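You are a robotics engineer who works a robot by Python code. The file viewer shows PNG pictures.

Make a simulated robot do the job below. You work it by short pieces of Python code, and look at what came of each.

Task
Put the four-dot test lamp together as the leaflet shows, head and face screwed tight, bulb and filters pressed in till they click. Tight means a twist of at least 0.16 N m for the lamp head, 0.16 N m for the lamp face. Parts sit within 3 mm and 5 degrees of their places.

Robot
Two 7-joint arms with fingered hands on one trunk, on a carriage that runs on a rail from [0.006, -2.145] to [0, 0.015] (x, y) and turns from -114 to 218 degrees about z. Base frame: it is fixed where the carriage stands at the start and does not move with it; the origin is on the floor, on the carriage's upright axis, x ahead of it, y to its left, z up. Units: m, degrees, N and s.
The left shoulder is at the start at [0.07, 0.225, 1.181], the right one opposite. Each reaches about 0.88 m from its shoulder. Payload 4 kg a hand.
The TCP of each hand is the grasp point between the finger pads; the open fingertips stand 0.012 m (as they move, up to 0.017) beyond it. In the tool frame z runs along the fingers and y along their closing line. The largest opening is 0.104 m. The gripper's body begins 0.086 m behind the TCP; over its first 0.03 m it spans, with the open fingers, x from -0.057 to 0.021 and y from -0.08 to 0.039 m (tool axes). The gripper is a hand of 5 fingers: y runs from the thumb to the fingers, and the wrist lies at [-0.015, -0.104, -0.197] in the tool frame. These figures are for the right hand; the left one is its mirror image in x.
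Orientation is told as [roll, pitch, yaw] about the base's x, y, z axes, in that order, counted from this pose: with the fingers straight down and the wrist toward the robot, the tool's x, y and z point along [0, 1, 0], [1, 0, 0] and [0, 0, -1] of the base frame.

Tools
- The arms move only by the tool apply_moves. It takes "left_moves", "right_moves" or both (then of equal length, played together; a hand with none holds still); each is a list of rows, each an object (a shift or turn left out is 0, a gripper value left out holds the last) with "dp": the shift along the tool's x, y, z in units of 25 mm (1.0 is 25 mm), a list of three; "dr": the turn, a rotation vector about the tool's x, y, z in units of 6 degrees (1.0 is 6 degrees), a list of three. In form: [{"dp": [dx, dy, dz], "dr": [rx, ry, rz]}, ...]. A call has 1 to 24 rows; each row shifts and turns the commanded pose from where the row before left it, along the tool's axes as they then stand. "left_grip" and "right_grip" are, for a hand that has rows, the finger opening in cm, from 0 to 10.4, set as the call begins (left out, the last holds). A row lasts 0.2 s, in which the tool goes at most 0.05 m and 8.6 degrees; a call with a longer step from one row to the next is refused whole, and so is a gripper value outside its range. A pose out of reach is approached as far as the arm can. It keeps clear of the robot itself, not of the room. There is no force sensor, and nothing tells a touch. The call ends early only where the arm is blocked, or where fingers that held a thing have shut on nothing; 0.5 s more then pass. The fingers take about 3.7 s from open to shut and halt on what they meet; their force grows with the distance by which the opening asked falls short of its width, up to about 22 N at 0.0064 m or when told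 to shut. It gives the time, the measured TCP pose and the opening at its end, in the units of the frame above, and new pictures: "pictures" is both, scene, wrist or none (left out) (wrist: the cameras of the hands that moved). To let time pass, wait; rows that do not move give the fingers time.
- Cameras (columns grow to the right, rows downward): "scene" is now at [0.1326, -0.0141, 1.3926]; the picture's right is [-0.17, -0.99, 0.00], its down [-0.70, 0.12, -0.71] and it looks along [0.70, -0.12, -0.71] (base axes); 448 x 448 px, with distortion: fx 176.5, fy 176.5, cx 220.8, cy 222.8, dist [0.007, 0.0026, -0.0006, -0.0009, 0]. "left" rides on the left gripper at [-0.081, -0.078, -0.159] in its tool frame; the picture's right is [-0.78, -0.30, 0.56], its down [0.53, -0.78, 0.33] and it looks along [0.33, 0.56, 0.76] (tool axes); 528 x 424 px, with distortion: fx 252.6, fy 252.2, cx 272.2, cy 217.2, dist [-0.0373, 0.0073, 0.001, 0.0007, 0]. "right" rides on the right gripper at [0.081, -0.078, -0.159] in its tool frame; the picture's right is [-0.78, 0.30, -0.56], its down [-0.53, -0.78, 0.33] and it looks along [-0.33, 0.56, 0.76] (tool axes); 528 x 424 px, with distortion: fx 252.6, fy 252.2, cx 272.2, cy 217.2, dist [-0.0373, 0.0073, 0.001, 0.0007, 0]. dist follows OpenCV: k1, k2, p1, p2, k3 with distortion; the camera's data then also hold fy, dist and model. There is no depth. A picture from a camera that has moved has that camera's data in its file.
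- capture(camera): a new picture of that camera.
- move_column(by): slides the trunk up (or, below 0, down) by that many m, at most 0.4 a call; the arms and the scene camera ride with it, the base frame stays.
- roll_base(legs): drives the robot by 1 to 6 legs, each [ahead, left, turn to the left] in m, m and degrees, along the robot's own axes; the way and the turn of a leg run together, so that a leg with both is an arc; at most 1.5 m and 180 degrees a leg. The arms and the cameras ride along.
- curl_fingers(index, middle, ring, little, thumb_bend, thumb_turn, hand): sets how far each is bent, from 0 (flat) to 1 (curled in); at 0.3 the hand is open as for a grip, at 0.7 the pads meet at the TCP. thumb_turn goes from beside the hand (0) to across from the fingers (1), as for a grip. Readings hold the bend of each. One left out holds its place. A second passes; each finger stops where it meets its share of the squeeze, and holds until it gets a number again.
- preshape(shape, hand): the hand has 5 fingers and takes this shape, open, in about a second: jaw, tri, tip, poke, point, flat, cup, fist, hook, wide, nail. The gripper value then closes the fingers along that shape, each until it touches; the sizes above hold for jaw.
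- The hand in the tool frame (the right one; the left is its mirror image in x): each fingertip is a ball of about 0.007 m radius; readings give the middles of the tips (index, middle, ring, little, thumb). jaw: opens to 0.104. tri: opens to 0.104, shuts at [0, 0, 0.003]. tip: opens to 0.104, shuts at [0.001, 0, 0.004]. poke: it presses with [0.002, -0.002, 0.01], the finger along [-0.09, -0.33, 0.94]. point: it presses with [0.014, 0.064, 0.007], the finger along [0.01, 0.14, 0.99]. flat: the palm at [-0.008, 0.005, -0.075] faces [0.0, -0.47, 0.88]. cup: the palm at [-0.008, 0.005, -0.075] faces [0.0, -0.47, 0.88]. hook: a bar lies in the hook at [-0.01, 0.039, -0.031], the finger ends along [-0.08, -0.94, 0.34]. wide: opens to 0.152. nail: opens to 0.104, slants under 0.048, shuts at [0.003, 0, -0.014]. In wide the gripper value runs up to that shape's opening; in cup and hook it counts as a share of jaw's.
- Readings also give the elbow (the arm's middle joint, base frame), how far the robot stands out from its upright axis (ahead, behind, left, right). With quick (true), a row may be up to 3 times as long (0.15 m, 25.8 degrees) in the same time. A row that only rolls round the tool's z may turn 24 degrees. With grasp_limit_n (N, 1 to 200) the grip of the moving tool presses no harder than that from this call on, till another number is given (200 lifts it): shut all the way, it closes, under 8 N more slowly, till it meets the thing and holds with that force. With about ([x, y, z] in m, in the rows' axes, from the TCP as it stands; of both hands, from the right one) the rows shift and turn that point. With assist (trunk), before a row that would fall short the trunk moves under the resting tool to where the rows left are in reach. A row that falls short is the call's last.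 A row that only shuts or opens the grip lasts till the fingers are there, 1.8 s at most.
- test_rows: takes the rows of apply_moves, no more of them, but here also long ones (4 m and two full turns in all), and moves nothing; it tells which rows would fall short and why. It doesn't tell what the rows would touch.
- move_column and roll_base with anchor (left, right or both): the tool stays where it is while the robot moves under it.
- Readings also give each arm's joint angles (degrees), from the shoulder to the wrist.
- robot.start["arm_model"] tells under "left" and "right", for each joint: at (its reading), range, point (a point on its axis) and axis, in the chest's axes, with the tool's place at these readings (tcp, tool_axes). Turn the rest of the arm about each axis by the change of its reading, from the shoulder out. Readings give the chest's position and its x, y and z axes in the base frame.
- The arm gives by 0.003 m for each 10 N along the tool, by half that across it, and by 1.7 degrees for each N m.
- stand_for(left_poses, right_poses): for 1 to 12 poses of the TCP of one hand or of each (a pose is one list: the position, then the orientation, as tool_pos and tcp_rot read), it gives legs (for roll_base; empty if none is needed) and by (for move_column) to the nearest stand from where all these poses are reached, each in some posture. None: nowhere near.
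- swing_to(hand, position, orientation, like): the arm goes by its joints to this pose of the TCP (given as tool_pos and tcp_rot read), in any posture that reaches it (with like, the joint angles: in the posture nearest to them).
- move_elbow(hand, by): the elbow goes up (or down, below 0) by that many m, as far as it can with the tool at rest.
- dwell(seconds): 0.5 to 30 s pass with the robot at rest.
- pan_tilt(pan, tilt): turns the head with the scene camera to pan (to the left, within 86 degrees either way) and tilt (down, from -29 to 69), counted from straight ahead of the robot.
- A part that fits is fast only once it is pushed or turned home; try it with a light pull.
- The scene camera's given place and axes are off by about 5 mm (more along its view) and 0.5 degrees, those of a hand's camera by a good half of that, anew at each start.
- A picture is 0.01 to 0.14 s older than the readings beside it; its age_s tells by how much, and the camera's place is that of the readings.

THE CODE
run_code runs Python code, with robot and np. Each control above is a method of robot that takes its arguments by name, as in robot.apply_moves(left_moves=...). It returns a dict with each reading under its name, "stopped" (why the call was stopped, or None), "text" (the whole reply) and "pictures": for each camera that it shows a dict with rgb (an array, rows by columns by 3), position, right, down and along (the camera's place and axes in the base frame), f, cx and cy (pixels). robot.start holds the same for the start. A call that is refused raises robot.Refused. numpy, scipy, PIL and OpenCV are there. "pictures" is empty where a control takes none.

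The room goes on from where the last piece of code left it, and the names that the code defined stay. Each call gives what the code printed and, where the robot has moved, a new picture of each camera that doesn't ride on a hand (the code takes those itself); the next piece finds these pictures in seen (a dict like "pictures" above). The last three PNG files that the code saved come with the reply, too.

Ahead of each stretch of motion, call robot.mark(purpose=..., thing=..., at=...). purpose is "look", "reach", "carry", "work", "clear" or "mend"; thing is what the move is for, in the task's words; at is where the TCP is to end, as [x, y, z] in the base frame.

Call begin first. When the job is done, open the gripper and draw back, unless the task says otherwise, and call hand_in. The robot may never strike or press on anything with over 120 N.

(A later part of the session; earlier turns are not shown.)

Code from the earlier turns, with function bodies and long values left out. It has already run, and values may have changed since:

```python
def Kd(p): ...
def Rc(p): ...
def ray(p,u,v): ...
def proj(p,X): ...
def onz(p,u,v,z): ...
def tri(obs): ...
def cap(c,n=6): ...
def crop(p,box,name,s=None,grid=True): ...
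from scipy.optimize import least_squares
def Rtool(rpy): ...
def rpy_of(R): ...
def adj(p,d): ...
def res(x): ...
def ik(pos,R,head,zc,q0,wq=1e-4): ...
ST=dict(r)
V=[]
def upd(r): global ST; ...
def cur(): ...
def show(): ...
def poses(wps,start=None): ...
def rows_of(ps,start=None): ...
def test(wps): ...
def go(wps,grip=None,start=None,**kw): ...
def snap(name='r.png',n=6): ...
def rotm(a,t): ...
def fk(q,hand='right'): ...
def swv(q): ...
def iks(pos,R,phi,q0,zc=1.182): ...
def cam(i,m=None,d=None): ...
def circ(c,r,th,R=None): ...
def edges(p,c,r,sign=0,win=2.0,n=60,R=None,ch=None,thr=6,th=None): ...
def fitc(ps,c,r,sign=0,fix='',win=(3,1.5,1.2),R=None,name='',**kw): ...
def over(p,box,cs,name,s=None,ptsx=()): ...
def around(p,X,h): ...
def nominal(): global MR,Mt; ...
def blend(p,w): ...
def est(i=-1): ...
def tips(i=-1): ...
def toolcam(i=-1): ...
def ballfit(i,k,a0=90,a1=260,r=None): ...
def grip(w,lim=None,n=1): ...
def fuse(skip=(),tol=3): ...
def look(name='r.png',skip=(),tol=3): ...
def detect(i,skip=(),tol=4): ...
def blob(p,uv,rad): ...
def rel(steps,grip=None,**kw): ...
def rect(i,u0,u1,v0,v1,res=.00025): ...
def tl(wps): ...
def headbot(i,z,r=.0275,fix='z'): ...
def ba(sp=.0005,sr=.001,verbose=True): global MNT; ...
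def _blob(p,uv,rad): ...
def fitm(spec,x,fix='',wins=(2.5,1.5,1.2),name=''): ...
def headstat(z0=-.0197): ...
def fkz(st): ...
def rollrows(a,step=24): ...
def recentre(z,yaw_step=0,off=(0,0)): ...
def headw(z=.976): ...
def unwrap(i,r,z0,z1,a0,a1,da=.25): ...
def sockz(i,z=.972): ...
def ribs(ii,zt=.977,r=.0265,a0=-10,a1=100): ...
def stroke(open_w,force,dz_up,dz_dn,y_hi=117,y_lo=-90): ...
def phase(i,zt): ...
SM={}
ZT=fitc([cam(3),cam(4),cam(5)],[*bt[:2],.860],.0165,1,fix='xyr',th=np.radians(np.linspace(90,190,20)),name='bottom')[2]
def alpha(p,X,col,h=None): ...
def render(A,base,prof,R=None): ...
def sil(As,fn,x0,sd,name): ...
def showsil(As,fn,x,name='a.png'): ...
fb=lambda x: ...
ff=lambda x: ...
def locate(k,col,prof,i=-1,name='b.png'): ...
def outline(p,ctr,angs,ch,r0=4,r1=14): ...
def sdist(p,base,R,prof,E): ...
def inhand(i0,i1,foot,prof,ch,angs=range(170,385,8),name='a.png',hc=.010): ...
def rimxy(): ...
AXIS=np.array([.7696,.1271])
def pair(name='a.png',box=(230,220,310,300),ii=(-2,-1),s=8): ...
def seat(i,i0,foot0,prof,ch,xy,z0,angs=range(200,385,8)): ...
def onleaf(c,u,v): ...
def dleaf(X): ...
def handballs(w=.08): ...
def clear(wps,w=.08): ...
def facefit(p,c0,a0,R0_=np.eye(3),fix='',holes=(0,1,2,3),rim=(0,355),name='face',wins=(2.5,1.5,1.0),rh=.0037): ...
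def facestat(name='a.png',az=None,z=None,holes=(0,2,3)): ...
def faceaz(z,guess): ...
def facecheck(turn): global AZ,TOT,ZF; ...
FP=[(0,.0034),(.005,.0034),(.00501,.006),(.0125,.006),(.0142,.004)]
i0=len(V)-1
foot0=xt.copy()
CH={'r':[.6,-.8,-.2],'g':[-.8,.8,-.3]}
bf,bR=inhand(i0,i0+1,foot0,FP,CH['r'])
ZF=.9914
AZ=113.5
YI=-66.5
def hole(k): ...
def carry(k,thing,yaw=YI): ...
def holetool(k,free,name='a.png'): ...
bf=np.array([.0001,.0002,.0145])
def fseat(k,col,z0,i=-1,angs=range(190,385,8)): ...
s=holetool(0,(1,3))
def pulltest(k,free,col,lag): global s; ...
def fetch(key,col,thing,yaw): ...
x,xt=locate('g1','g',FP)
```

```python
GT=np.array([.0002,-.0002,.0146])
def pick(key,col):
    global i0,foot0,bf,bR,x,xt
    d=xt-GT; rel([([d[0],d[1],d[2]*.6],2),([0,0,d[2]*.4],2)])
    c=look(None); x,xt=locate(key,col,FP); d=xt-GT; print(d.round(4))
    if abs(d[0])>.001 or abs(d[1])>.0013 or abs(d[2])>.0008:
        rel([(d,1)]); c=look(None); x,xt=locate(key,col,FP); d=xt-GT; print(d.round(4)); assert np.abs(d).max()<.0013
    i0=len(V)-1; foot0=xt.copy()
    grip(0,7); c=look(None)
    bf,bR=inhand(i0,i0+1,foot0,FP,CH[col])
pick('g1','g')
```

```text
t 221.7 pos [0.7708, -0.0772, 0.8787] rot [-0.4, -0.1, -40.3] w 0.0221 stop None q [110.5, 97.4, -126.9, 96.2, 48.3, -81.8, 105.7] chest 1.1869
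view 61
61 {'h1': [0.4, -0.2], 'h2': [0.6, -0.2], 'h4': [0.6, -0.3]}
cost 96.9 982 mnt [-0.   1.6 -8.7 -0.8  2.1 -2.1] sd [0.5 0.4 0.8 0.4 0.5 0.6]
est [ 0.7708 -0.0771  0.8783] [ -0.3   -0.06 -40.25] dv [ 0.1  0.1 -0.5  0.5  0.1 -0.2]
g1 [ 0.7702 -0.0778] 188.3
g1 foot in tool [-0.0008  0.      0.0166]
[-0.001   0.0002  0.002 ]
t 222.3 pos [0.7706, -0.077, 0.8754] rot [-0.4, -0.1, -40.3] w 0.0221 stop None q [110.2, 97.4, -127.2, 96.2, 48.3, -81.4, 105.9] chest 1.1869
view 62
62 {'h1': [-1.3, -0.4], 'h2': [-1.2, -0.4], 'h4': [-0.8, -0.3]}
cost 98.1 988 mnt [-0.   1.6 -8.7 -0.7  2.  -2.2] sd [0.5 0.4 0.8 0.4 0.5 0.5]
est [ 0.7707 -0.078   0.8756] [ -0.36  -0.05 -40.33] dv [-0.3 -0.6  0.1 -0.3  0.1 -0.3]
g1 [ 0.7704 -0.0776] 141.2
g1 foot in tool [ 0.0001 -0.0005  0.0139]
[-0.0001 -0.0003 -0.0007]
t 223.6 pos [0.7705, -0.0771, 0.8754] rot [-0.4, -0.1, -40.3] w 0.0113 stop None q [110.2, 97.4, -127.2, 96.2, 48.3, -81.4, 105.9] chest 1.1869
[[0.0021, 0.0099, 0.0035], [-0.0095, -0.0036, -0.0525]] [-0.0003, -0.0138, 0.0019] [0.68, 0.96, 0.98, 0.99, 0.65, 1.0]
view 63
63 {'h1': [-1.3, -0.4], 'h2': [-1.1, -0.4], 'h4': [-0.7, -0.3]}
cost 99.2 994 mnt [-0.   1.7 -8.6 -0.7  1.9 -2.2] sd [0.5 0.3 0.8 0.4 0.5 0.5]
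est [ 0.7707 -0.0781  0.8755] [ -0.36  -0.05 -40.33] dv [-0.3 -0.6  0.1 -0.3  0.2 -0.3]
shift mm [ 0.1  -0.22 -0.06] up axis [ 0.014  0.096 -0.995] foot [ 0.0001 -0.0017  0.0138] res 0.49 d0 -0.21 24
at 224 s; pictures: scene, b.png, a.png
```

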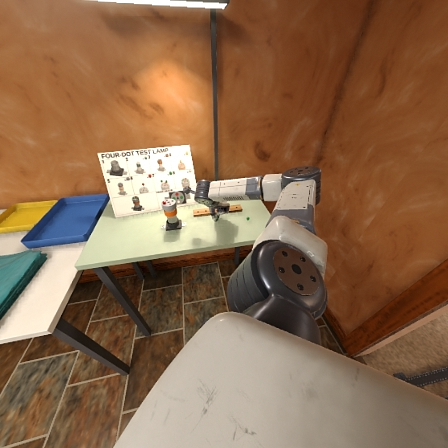

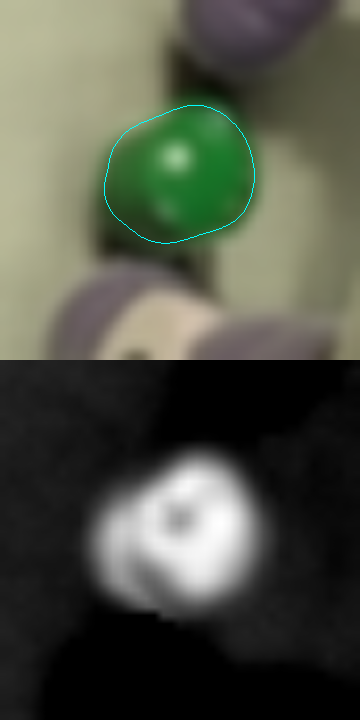

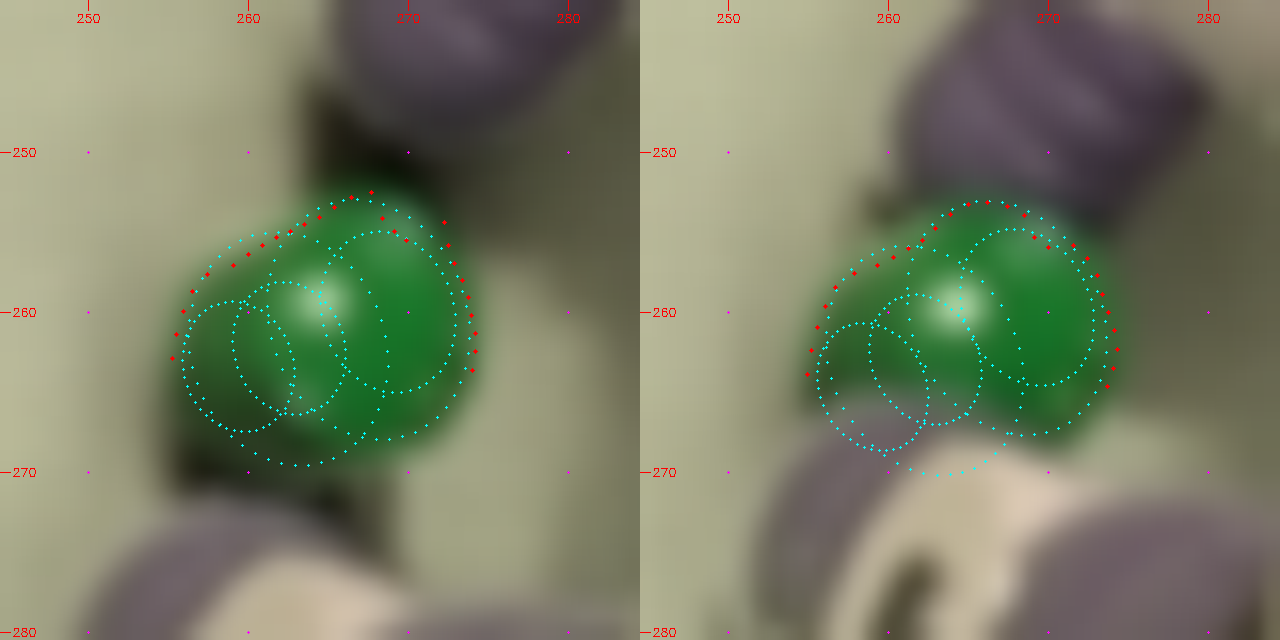

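```python
bf=np.array([.0002,-.0008,.0139])
def carry(k,thing,yaw=YI):
    t,R=est(); y0=rpy_of(R)[2]; H=hole(k); g=H-Rtool([0,0,yaw])@bf; m=lambda f:t[:2]+(g[:2]-t[:2])*f
    wp=[([*t[:2],t[2]+.002],R,.002),([*t[:2],t[2]+.016],R,.008),([*m(.1),.94],[0,0,y0+(yaw-y0)*.2],.028),([*m(.55),1.03],[0,0,y0+(yaw-y0)*.8],.04),([*m(.92),1.034],[0,0,yaw],.036),([*g[:2],g[2]+.021],[0,0,yaw],.014),([*g[:2],g[2]+.0075],[0,0,yaw],.007)]
    tx=robot.test_rows(right_moves=rows_of(poses(wp)))['text']; assert tx.startswith('every'),tx
    assert clear(wp,.01)>.02
    robot.mark(purpose='carry',thing=thing,at=[float(v) for v in g]); go(wp,start=est())
carry(1,'green filter'); print(ST['right_fingertips'])
c=look(None,skip=('h6',)); inhand(i0,len(V)-1,foot0,FP,CH['g'],name='b.png'); s=holetool(1,(2,3))
```

```text
leaflet clearance 0.15 (np.int64(0), np.int64(8))
t 227.2 pos [0.7513, 0.1176, 1.0139] rot [0.3, 0.0, -66.3] w 0.0112 stop None q [107.4, 62.8, -111.7, 77.1, 72.0, -111.6, 131.6] chest 1.1863
  err mm [-2.4 -1.7  1.1] rows 16
[[0.0013, 0.0088, 0.0033], [-0.0076, -0.0024, -0.059], [-0.0257, -0.0034, -0.0657], [-0.0368, -0.0056, -0.0695], [-0.0003, -0.0138, 0.0019]]
view 64
64 {'h1': [0.4, -0.8], 'h2': [0.4, -0.8], 'h4': [0.3, -0.6], 'h5': [0.3, -0.6], 'Lr': [0.5, -1.0], 'Lg1': [0.6, -1.0], 'Lg2': [0.5, -1.0], 'Lw': [0.6, -1.1], 'Pg1': [1.0, -1.5]}
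cost 102.2 1012 mnt [ 0.   1.7 -8.6 -0.7  1.9 -2.2] sd [0.5 0.3 0.8 0.4 0.5 0.5]
est [0.7512 0.1185 1.0133] [ 2.700e-01  2.000e-02 -6.627e+01] dv [-0.4  0.8 -0.4  0.7  0.8  0.3]
shift mm [ 0.07 -0.22 -0.03] up axis [-0.012  0.015 -1.   ] foot [ 0.0003 -0.0009  0.0139] res 0.87 d0 -0.21 24
face [0.7697 0.127  0.9914] [113.5   0.    0. ] [20, 20, 58] 0.11
hole in tool [ 0.0027 -0.0004  0.0219] minus foot [0.0025 0.0004 0.008 ]
at 227 s; pictures: scene, b.png, a.png
```

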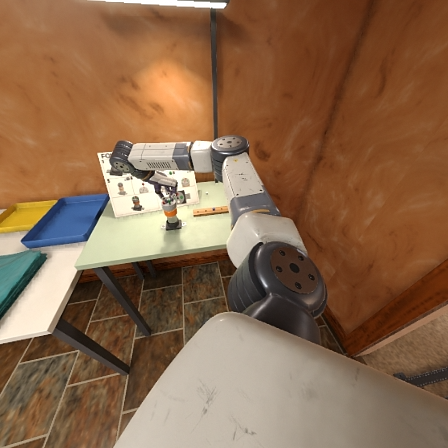

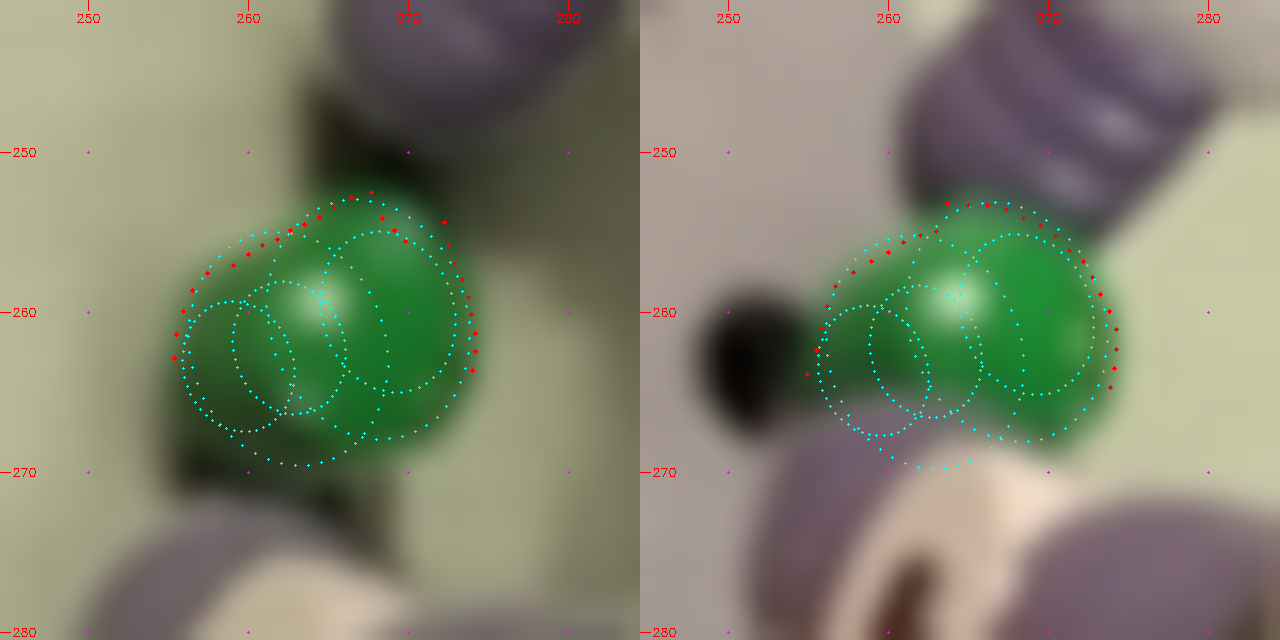

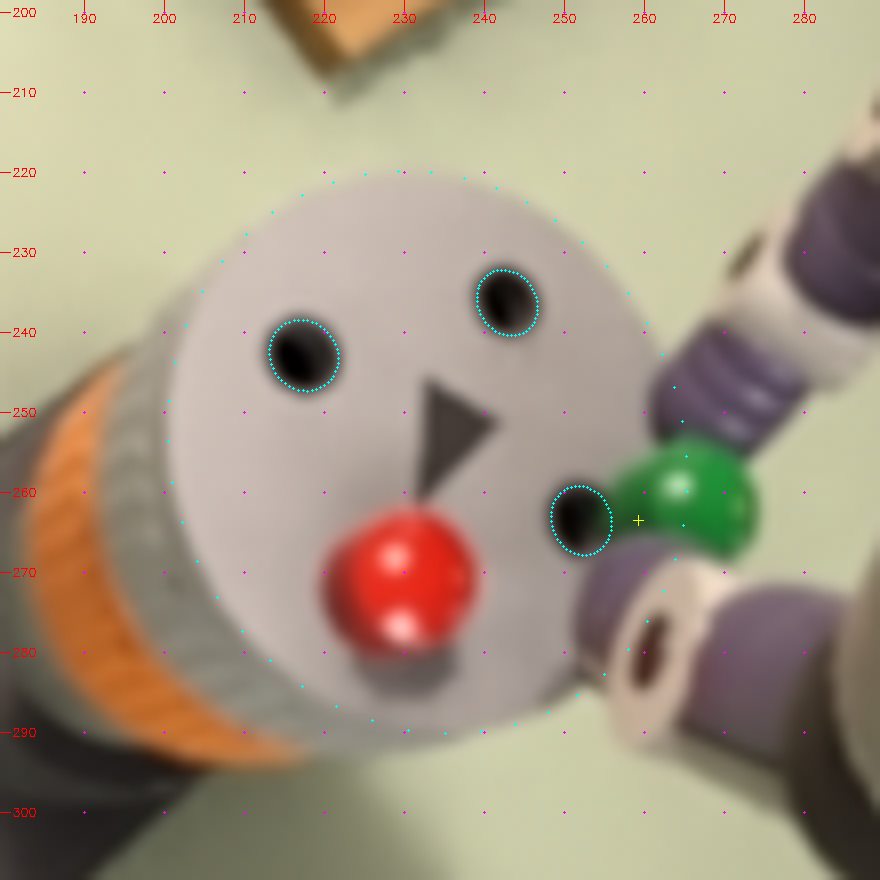

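```python
bf=np.array([.0003,-.0009,.0139])
def setin(k,free,thing):
    global s
    d=s-bf; rel([([d[0],d[1],d[2]-.002],2)])
    c=look(None,skip=('h6',)); s=holetool(k,free); d=s-bf
    if np.hypot(*d[:2])>.0008:
        rel([([d[0]*.85,d[1]*.85,max(0,d[2]-.0015)],1)]); c=look(None,skip=('h6',)); s=holetool(k,free); d=s-bf
    assert np.hypot(*d[:2])<.0008
    robot.mark(purpose='work',thing=thing,at=[*[float(v) for v in hole(k)[:2]],1.0035])
    rel([([d[0]*.8,d[1]*.8,.0005],1),([0,0,s[2]-.0118+.0005],3)]); print(ST['right_fingertips'])
    c=look(None,skip=('h6',)); s=holetool(k,free); pair('b.png',(240,235,290,285),s=12)
setin(1,(2,3),'green filter')
```

```text
t 227.9 pos [0.7536, 0.1191, 1.0089] rot [0.3, 0.1, -66.2] w 0.0112 stop None q [106.7, 62.5, -111.7, 76.4, 71.9, -110.9, 131.3] chest 1.1863
view 65
65 {'h1': [-0.3, 0.1], 'h2': [-0.2, 0.1], 'h4': [-0.2, 0.2], 'h5': [-0.3, 0.1], 'Lr': [-0.3, 0.2], 'Lg1': [-0.3, 0.2], 'Lg2': [-0.3, 0.2], 'Lw': [-0.2, 0.1], 'Pg1': [-0.4, 0.3]}
cost 102.9 1030 mnt [ 0.   1.7 -8.7 -0.7  1.9 -2.2] sd [0.5 0.3 0.8 0.4 0.5 0.5]
est [0.7536 0.1194 1.0087] [  0.3    0.07 -66.21] dv [-0.  -0.2  0.2 -0.4 -0.  -0.1]
face [0.7695 0.127  0.9914] [113.5   0.    0. ] [20, 20, 57] 0.11
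hole in tool [ 0.     -0.0006  0.0173] minus foot [-0.0003  0.0003  0.0034]
t 228.9 pos [0.7536, 0.1191, 1.0031] rot [0.4, 0.0, -66.3] w 0.0112 stop None q [106.0, 62.5, -111.6, 76.3, 71.7, -110.3, 131.6] chest 1.1864
[[0.0013, 0.0088, 0.0033], [-0.0076, -0.0024, -0.059], [-0.0257, -0.0034, -0.0657], [-0.0368, -0.0056, -0.0695], [-0.0003, -0.0138, 0.0019]]
view 66
66 {'h1': [0.0, -0.0], 'h2': [0.0, 0.0], 'h4': [-0.0, 0.1], 'h5': [0.1, 0.1], 'Lr': [0.2, 0.1], 'Lg1': [0.3, 0.1], 'Lg2': [0.2, 0.1], 'Lw': [0.2, 0.1], 'Pg1': [0.5, 0.3]}
cost 103.7 1048 mnt [ 0.   1.7 -8.6 -0.7  1.9 -2.2] sd [0.5 0.3 0.8 0.4 0.5 0.5]
est [0.7541 0.1186 1.0035] [ 4.300e-01 -4.000e-02 -6.628e+01] dv [ 0.   0.2  0.2  0.  -0.   0.2]
face [0.7695 0.127  0.9914] [113.5   0.    0. ] [20, 20, 61] 0.11
hole in tool [-0.0001 -0.0015  0.012 ] minus foot [-0.0004 -0.0006 -0.0019]
at 229 s; pictures: scene, a.png, b.png
```

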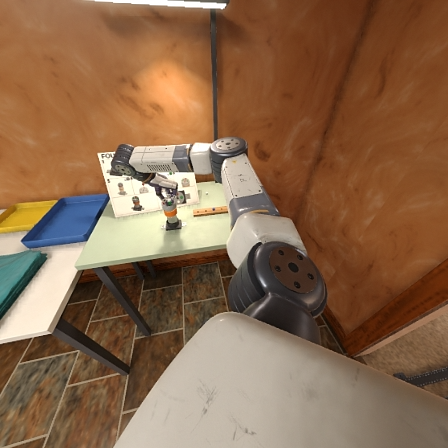

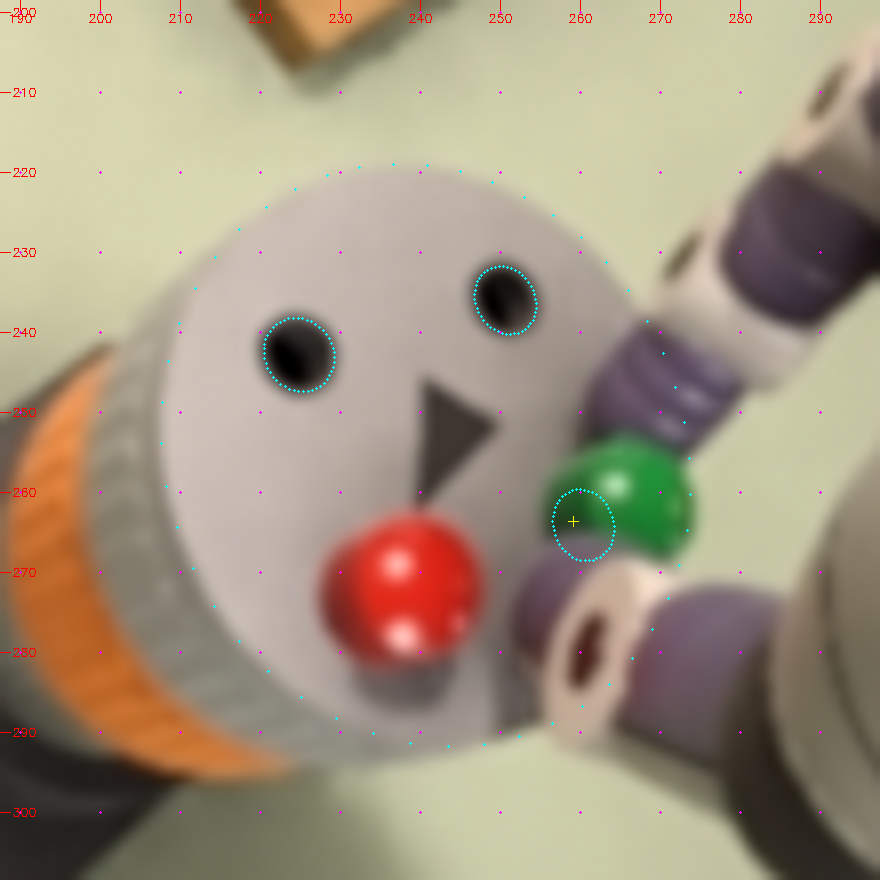

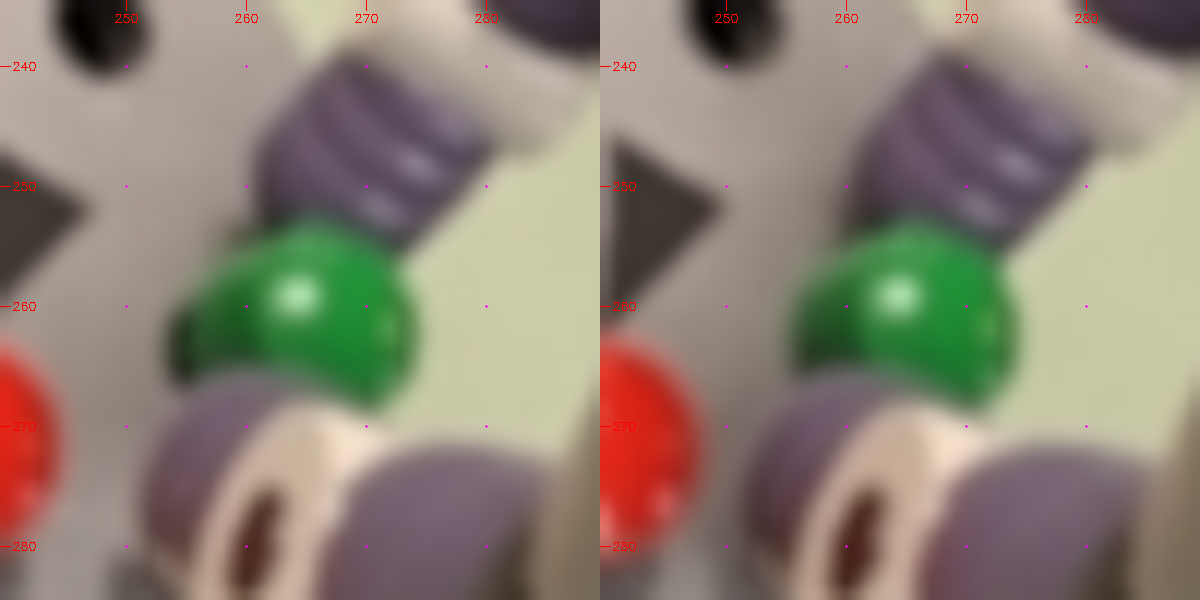

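```python
def letgo(k,free,col):
    global s
    rel([([0,0,0],1),([0,0,-.0135],2)],grip=1.8,grasp_limit_n=200)
    c=look(None,skip=('h6',)); s=holetool(k,free)
    if col: fseat(k,col,.989)
    over(c,around(c,hole(k)+[0,0,.006],22),[[*hole(k)[:2],.9885+z,r] for z,r in FP[2:]],'b.png',16)
letgo(1,(2,3),'g')
```

```text
t 230.5 pos [0.7545, 0.1188, 1.0137] rot [0.3, 0.2, -66.1] w 0.0171 stop None q [106.9, 62.5, -111.0, 76.0, 71.6, -111.6, 130.7] chest 1.1863
view 67
67 {'h1': [-0.7, 0.4], 'h2': [-0.6, 0.4], 'h4': [-0.6, 0.4], 'h5': [-0.7, 0.3], 'Lr': [-0.8, 0.5], 'Lg1': [-0.8, 0.5], 'Lg2': [-0.9, 0.5], 'Lw': [-0.7, 0.5], 'Pg1': [-1.2, 0.6]}
cost 105.9 1066 mnt [ 0.   1.7 -8.6 -0.7  1.9 -2.2] sd [0.5 0.3 0.8 0.4 0.5 0.5]
est [0.7547 0.1187 1.0143] [  0.27   0.1  -66.22] dv [-0.  -0.4  0.4 -1.3 -0.1 -0.5]
face [0.7695 0.1269 0.9914] [113.5   0.    0. ] [20, 20, 65] 0.11
hole in tool [-0.0007 -0.0016  0.0229] minus foot [-0.001  -0.0007  0.009 ]
67 foot z 0.9885 1.68
   depth mm 2.9
at 230 s; pictures: scene, a.png, b.png
```

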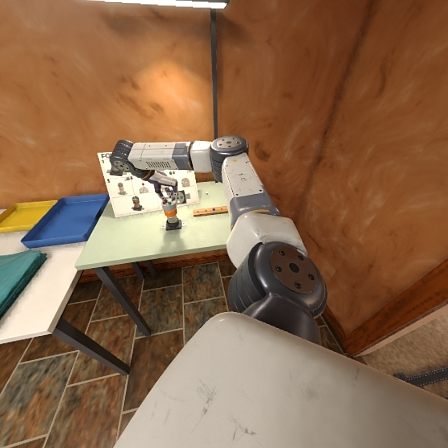

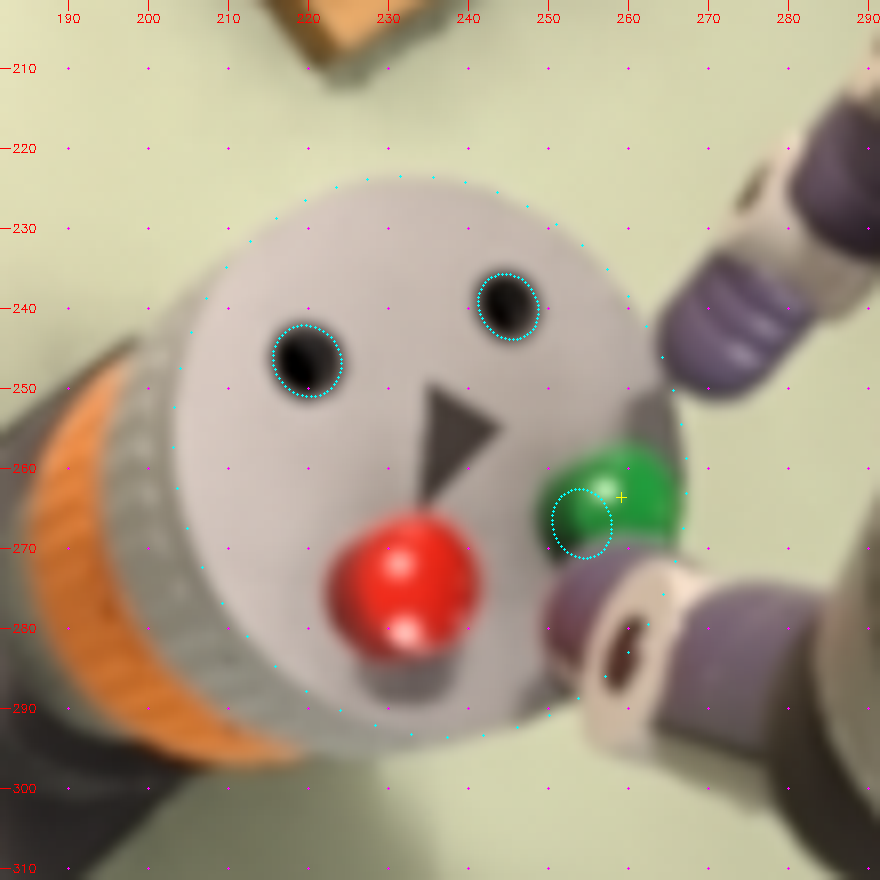

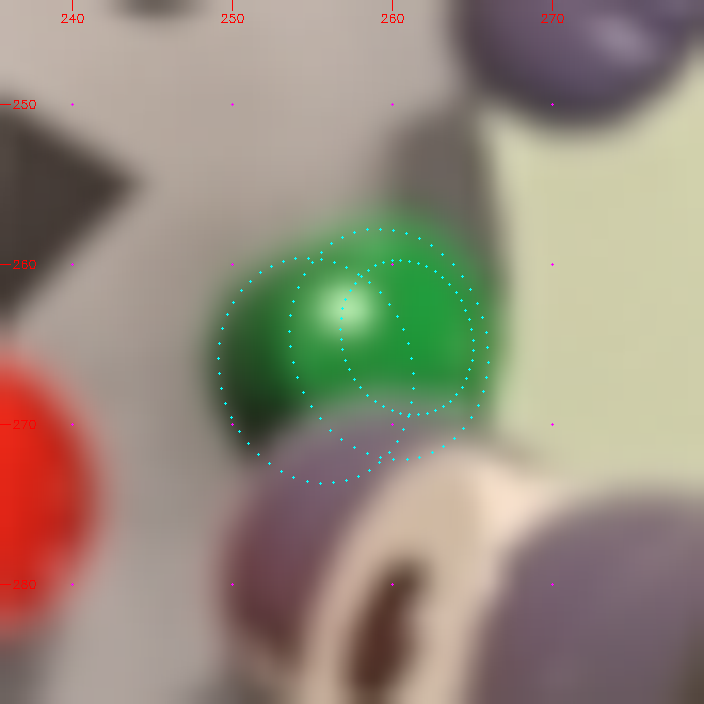

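```python
def press(k,free):
    global s
    t,R=est(); up=max(0,1.0158-t[2]); z=t[2]+up
    rel([([s[0]-.0003,s[1]+.0013,-up],1),([0,0,0],3),([0,0,z-1.0042],5)],grip=0,grasp_limit_n=22); print(ST['right_fingertips'])
    c=look(None,skip=('h6',)); s=holetool(k,free,'c.png'); return s[2]
h=press(1,(2,3))
if h<.0203: pulltest(1,(2,3),'g',.0065)
```

```text
t 232.8 pos [0.7534, 0.12, 1.0111] rot [0.7, 0.1, -66.3] w 0.0001 stop None q [106.2, 62.6, -110.7, 76.2, 71.3, -111.0, 131.2] chest 1.1861
[[0.0017, 0.0054, 0.0038], [-0.0098, -0.0031, -0.0518], [-0.0257, -0.0064, -0.0586], [-0.0377, -0.0071, -0.0652], [-0.0027, -0.004, 0.003]]
view 68
68 {'h1': [0.0, 0.1], 'h2': [0.1, 0.1], 'h4': [0.1, 0.1], 'h5': [-0.0, 0.2], 'Lr': [0.0, 0.1], 'Lg1': [-0.0, 0.1], 'Lg2': [0.1, 0.1], 'Lw': [0.1, -0.0], 'Pg1': [-0.1, -0.1]}
cost 106.8 1084 mnt [ 0.   1.7 -8.7 -0.7  2.  -2.2] sd [0.5 0.3 0.8 0.4 0.5 0.5]
est [0.7539 0.1197 1.0107] [  0.72   0.14 -66.28] dv [ 0.1 -0.1 -0.2 -0.3  0.   0.4]
face [0.7693 0.127  0.9914] [113.5   0.    0. ] [20, 20, 56] 0.08
hole in tool [-0.0007 -0.0005  0.0193] minus foot [-0.001   0.0004  0.0054]
t 233.9 pos [0.7543, 0.1191, 1.0118] rot [0.3, 0.1, -66.3] w 0.0001 stop None q [106.4, 62.6, -110.5, 76.1, 71.3, -111.6, 130.8] chest 1.1847
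t 235.7 pos [0.7528, 0.1186, 1.0046] rot [0.3, 0.0, -66.2] w 0.0185 stop None q [105.4, 62.9, -110.5, 76.7, 71.3, -110.9, 131.6] chest 1.1848
t 237.5 pos [0.7528, 0.1186, 1.0047] rot [0.3, 0.1, -66.3] w 0.0076 stop None q [105.4, 62.8, -110.5, 76.6, 71.3, -110.9, 131.6] chest 1.1847
[[0.0006, 0.0097, 0.004], [-0.008, -0.0043, -0.0534], [-0.0242, -0.0058, -0.0611], [-0.0361, -0.0068, -0.0665], [0.0, -0.0124, 0.0024]]
view 69
69 {'h1': [-0.2, -0.1], 'h2': [-0.2, -0.0], 'h4': [-0.2, 0.1], 'h5': [-0.2, 0.1], 'Lr': [-0.3, -0.2], 'Lg1': [-0.3, -0.2], 'Lg2': [-0.3, -0.1], 'Lw': [-0.3, -0.1], 'Pg1!': [-2.2, -1.1]}
cost 107.7 1100 mnt [ 0.   1.7 -8.7 -0.7  2.  -2.2] sd [0.5 0.3 0.8 0.4 0.5 0.5]
est [0.7529 0.1185 1.0044] [  0.28   0.12 -66.24] dv [-0.2 -0.1 -0.1 -0.5  0.2  0.3]
face [0.7697 0.1269 0.9914] [113.5   0.    0. ] [20, 20, 59] 0.11
hole in tool [ 0.0012 -0.001   0.013 ] minus foot [ 0.0009 -0.0001 -0.0009]
t 238.8 pos [0.7524, 0.1181, 1.0059] rot [0.3, 0.1, -66.2] w 0.0071 stop None q [105.6, 62.8, -110.2, 76.6, 71.3, -111.2, 131.4] chest 1.1848
[[0.0002, 0.0114, 0.0044], [-0.008, -0.0043, -0.0534], [-0.0242, -0.0058, -0.0611], [-0.0361, -0.0068, -0.0665], [0.0003, -0.012, 0.0028]]
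view 70
70 {'h1': [0.4, 0.3], 'h2': [0.4, 0.3], 'h4': [0.2, 0.4], 'h5': [0.1, 0.3], 'Lr': [0.7, 0.6], 'Lg1': [0.7, 0.6], 'Lg2': [0.5, 0.6], 'Lw': [0.6, 0.6], 'Pg1': [1.2, 1.1]}
cost 109.5 1118 mnt [ 0.   1.7 -8.6 -0.7  2.  -2.2] sd [0.5 0.3 0.8 0.4 0.5 0.5]
est [0.7525 0.119  1.0069] [ 3.700e-01  6.000e-02 -6.618e+01] dv [ 0.5  0.3  0.2 -0.  -0.6 -0. ]
face [0.7693 0.127  0.9914] [113.5   0.    0. ] [20, 20, 57] 0.11
hole in tool [ 0.0011 -0.0006  0.0155] minus foot [0.0008 0.0003 0.0016]
at 239 s; pictures: scene, c.png, a.png, b.png
```

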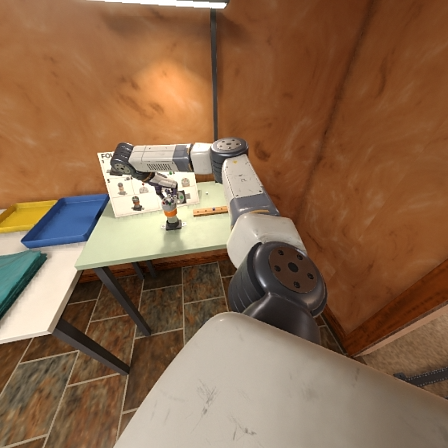

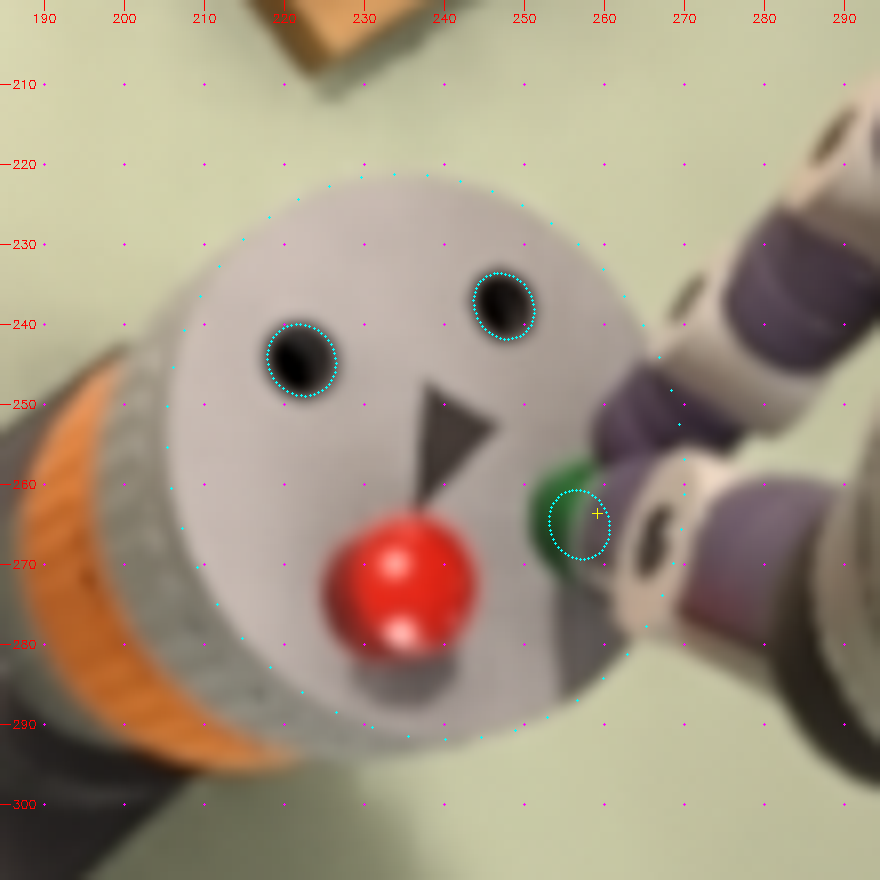

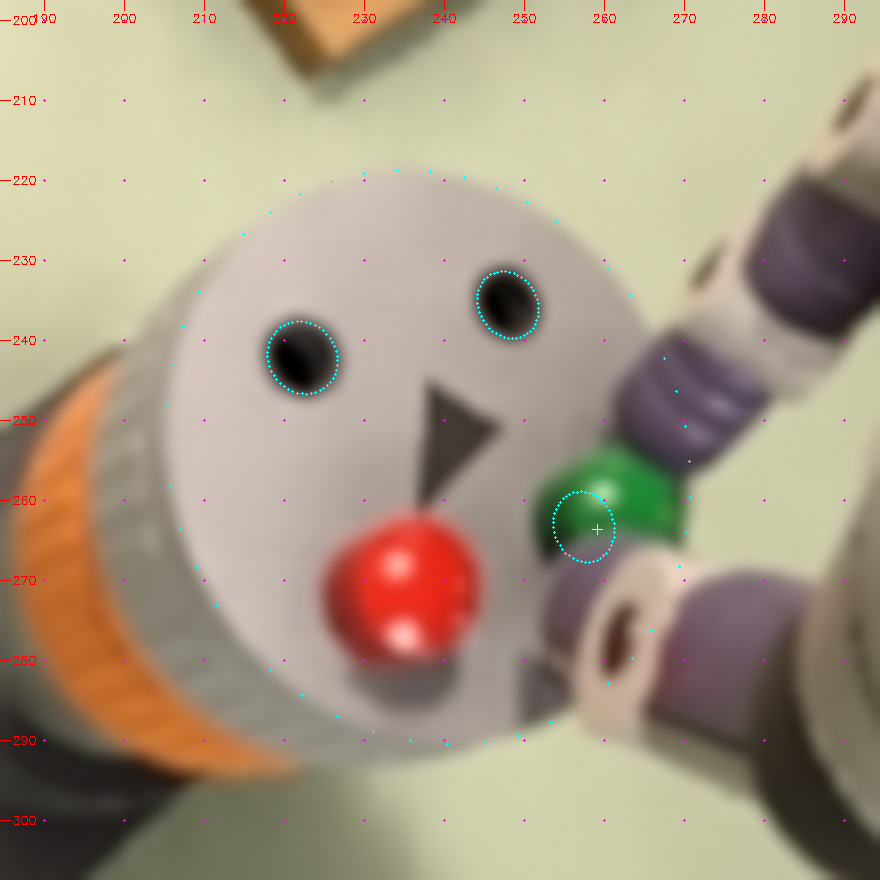

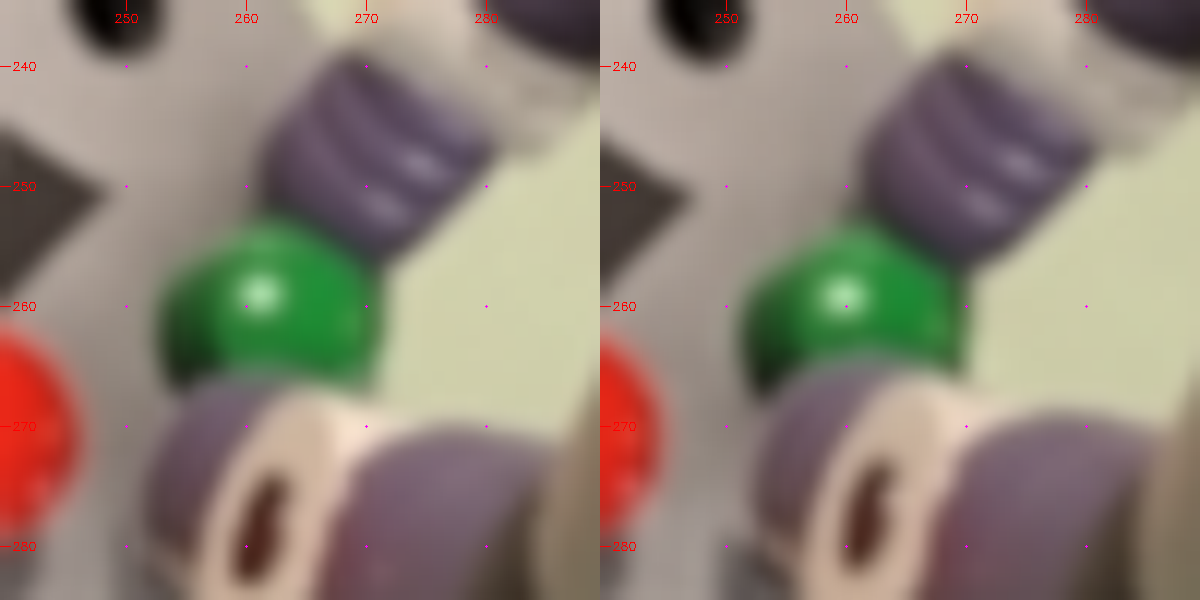

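```python
fseat(1,'g',.9865)
fetch('g2','g','green filter',-40)
c=look(); x,xt=locate('g2','g',FP)
```

```text
70 foot z 0.9884 2.67
   depth mm 3.0
leaflet clearance 0.193 (np.int64(0), np.int64(7))
t 243.4 pos [0.7467, -0.2251, 0.8943] rot [0.1, 0.1, -40.4] w 0.0242 stop None q [111.4, 121.9, -114.8, 100.5, 41.2, -79.8, 83.6] chest 1.1879
  err mm [0.3 0.4 0.3] rows 18
view 71
71 {'h4': [-0.4, -0.9], 'h5': [-0.5, -0.8], 'h6': [-0.5, -0.8]}
cost 110.7 1124 mnt [ 0.   1.7 -8.6 -0.6  1.9 -2.3] sd [0.5 0.3 0.8 0.4 0.5 0.5]
est [ 0.746  -0.2251  0.8944] [  0.05   0.16 -40.37] dv [-0.6 -0.1  0.1 -0.1  0.3 -0.3]
g2 [ 0.7462 -0.2253] 54.9
g2 foot in tool [0.     0.0004 0.0327]
at 243 s; pictures: scene, r.png, b.png
```

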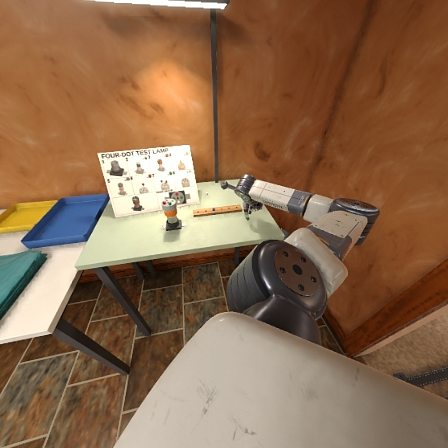

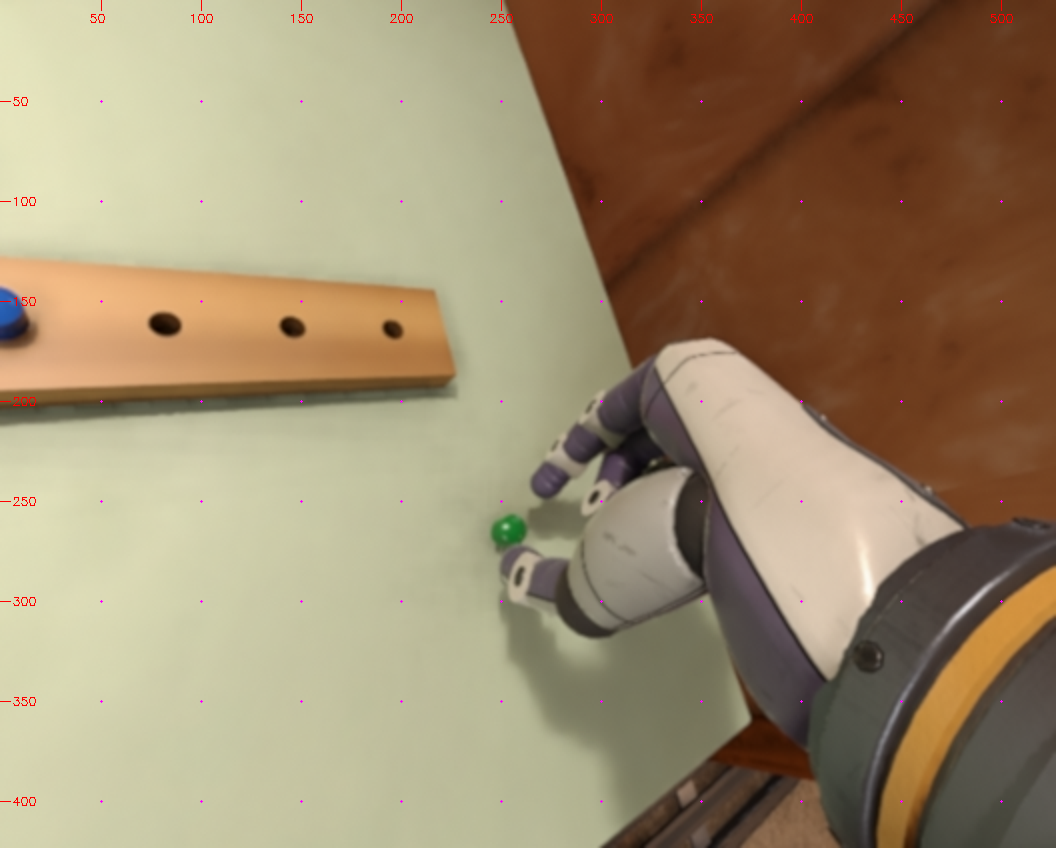

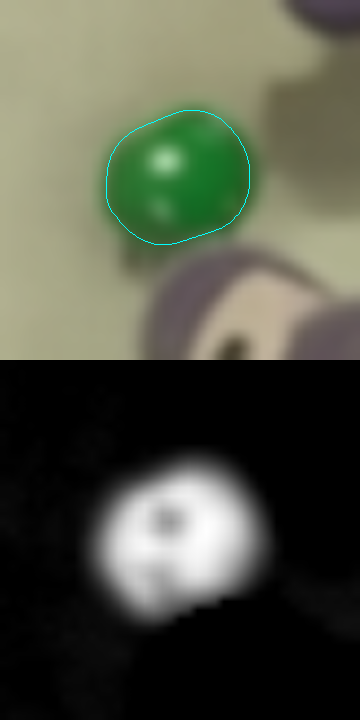

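```python
def hl(c,uv,ch=2,r=2.5):
    g=c['avg'][...,ch]; u,v=uv
    yy,xx=np.mgrid[int(v)-5:int(v)+7,int(u)-5:int(u)+7]; w=g[yy,xx]; m=np.hypot(xx-u,yy-v)<r; j=np.argmax(w*m); u,v=xx.ravel()[j],yy.ravel()[j]
    for _ in range(3):
        m=np.hypot(xx-u,yy-v)<2.2; ww=np.clip(w-(w[m].min()*.5+w[m].max()*.5),0,None)*m; u,v=(ww*xx).sum()/ww.sum(),(ww*yy).sum()/ww.sum()
    return np.array([u,v])
def hloff(i,xy):
    c=cam(i); t,R=est(i); u=hl(c,proj(c,[*xy,ZT+.008])[0]+[0,-2]); X=onz(c,*u,ZT+.0135); return R.T@(X-np.r_[xy,ZT])
for i,k in ((48,'red'),(50,'red'),(60,'g1'),(62,'g1'),(71,'g2')):
    A=alpha(cam(i),SM[k],k[0]); xy=sil([A],lambda x:([x[0],x[1],ZT],FP),SM[k][:2],[.003,.003],k); print(i,hloff(i,xy).round(4))
HO=hloff(71,xy)
def depth(i,k,free):
    c=cam(i); t,R=est(i); xf,_=facefit(c,np.r_[AXIS,ZF],AZ,fix='zauv',holes=free,wins=(1.5,1.0),name=''); H=hole(k)+np.r_[xf[:2]-AXIS,0]
    u=hl(c,proj(c,H+R@HO-[0,0,.004])[0]); o=least_squares(lambda d:proj(c,H+R@HO-[0,0,d[0]/1000])[0]-u,[4.]); print('      view',i,'hole',k,'depth',o.x.round(1),o.fun.round(1))
for i in (53,54,55,56,58): depth(i,0,(1,3))
for i in (65,66,67,69,70): depth(i,1,(2,3))
for i in (66,70): depth(i,0,(2,3))
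```

```text
red [ 0.6806 -0.1426] 103.3
48 [ 0.0039 -0.0006 -0.0135]
red [ 0.6808 -0.1429] 101.5
50 [ 0.0042 -0.0012 -0.0135]
g1 [ 0.7699 -0.0774] 76.0
60 [ 0.0032 -0.0005 -0.0135]
g1 [ 0.7704 -0.0776] 141.4
62 [ 0.0033 -0.0012 -0.0135]
g2 [ 0.7462 -0.2253] 54.9
71 [ 0.004  -0.0012 -0.0135]
 [0.7696 0.1269 0.9914] [113.5   0.    0. ] [20, 20, 50] 0.11
      view 53 hole 0 depth [-2.6] [0.1 0.2]
 [0.7696 0.127  0.9914] [113.5   0.    0. ] [20, 20, 54] 0.11
      view 54 hole 0 depth [0.3] [0.3 0.7]
 [0.7692 0.1272 0.9914] [113.5   0.    0. ] [20, 20, 55] 0.09
      view 55 hole 0 depth [0.7] [0.2 0.5]
 [0.7697 0.1271 0.9914] [113.5   0.    0. ] [20, 20, 51] 0.09
      view 56 hole 0 depth [0.9] [0.2 0.6]
 [0.7695 0.127  0.9914] [113.5   0.    0. ] [20, 20, 49] 0.11
      view 58 hole 0 depth [2.6] [0.2 0.6]
 [0.7695 0.127  0.9914] [113.5   0.    0. ] [20, 20, 57] 0.11
      view 65 hole 1 depth [6.6] [1.9 4.8]
 [0.7695 0.127  0.9914] [113.5   0.    0. ] [20, 20, 61] 0.11
      view 66 hole 1 depth [0.4] [0.3 0.7]
 [0.7695 0.1269 0.9914] [113.5   0.    0. ] [20, 20, 65] 0.11
      view 67 hole 1 depth [1.3] [0.2 0.6]
 [0.7697 0.1269 0.9914] [113.5   0.    0. ] [20, 20, 59] 0.11
      view 69 hole 1 depth [2.7] [0.2 0.6]
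 [0.7693 0.127  0.9914] [113.5   0.    0. ] [20, 20, 57] 0.11
      view 70 hole 1 depth [2.7] [0.2 0.6]
 [0.7695 0.127  0.9914] [113.5   0.    0. ] [20, 20, 61] 0.11
      view 66 hole 0 depth [1.1] [0.2 0.5]
 [0.7693 0.127  0.9914] [113.5   0.    0. ] [20, 20, 57] 0.11
      view 70 hole 0 depth [1.] [0.1 0.3]
at 243 s; pictures: none, as the robot has not moved
```

```python
xt[2]+=.0007
pick('g2','g')
```

```text
t 244.5 pos [0.7469, -0.2253, 0.8768] rot [0.1, 0.1, -40.4] w 0.0242 stop None q [111.4, 121.6, -117.9, 99.6, 40.4, -77.4, 85.5] chest 1.1879
view 72
72 {'h4': [-1.0, -1.4], 'h5': [-0.9, -1.3], 'h6': [-0.7, -1.1]}
cost 112.2 1130 mnt [ 0.1  1.7 -8.6 -0.5  1.8 -2.4] sd [0.5 0.3 0.8 0.4 0.5 0.5]
est [ 0.7457 -0.2249  0.8765] [  0.06   0.14 -40.35] dv [-0.7 -0.4 -0.2 -0.2  0.5 -0.2]
g2 [ 0.7465 -0.2255] 77.2
g2 foot in tool [-0.      0.001   0.0148]
[-0.0002  0.0012  0.0002]
t 246.2 pos [0.7468, -0.2256, 0.8768] rot [0.1, 0.1, -40.4] w 0.008 stop None q [111.4, 121.6, -118.0, 99.6, 40.4, -77.3, 85.5] chest 1.1879
[[0.0017, 0.0098, 0.0036], [-0.0089, -0.0028, -0.0543]] [0.0002, -0.0131, 0.0027] [0.66, 0.97, 1.0, 1.0, 0.66, 1.0]
view 73
73 {'h4': [-1.0, -1.2], 'h5': [-0.8, -1.0], 'h6': [-0.6, -0.9]}
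cost 113.2 1136 mnt [ 0.1  1.7 -8.6 -0.4  1.8 -2.5] sd [0.5 0.3 0.8 0.4 0.5 0.5]
est [ 0.7458 -0.2252  0.8765] [  0.08   0.12 -40.36] dv [-0.6 -0.4 -0.2 -0.2  0.4 -0.2]
shift mm [ 0.32 -2.07 -0.01] up axis [ 0.108 -0.016 -0.994] foot [-0.0008 -0.0009  0.0147] res 0.36 d0 -0.15 26
at 246 s; pictures: scene, b.png, a.png
```

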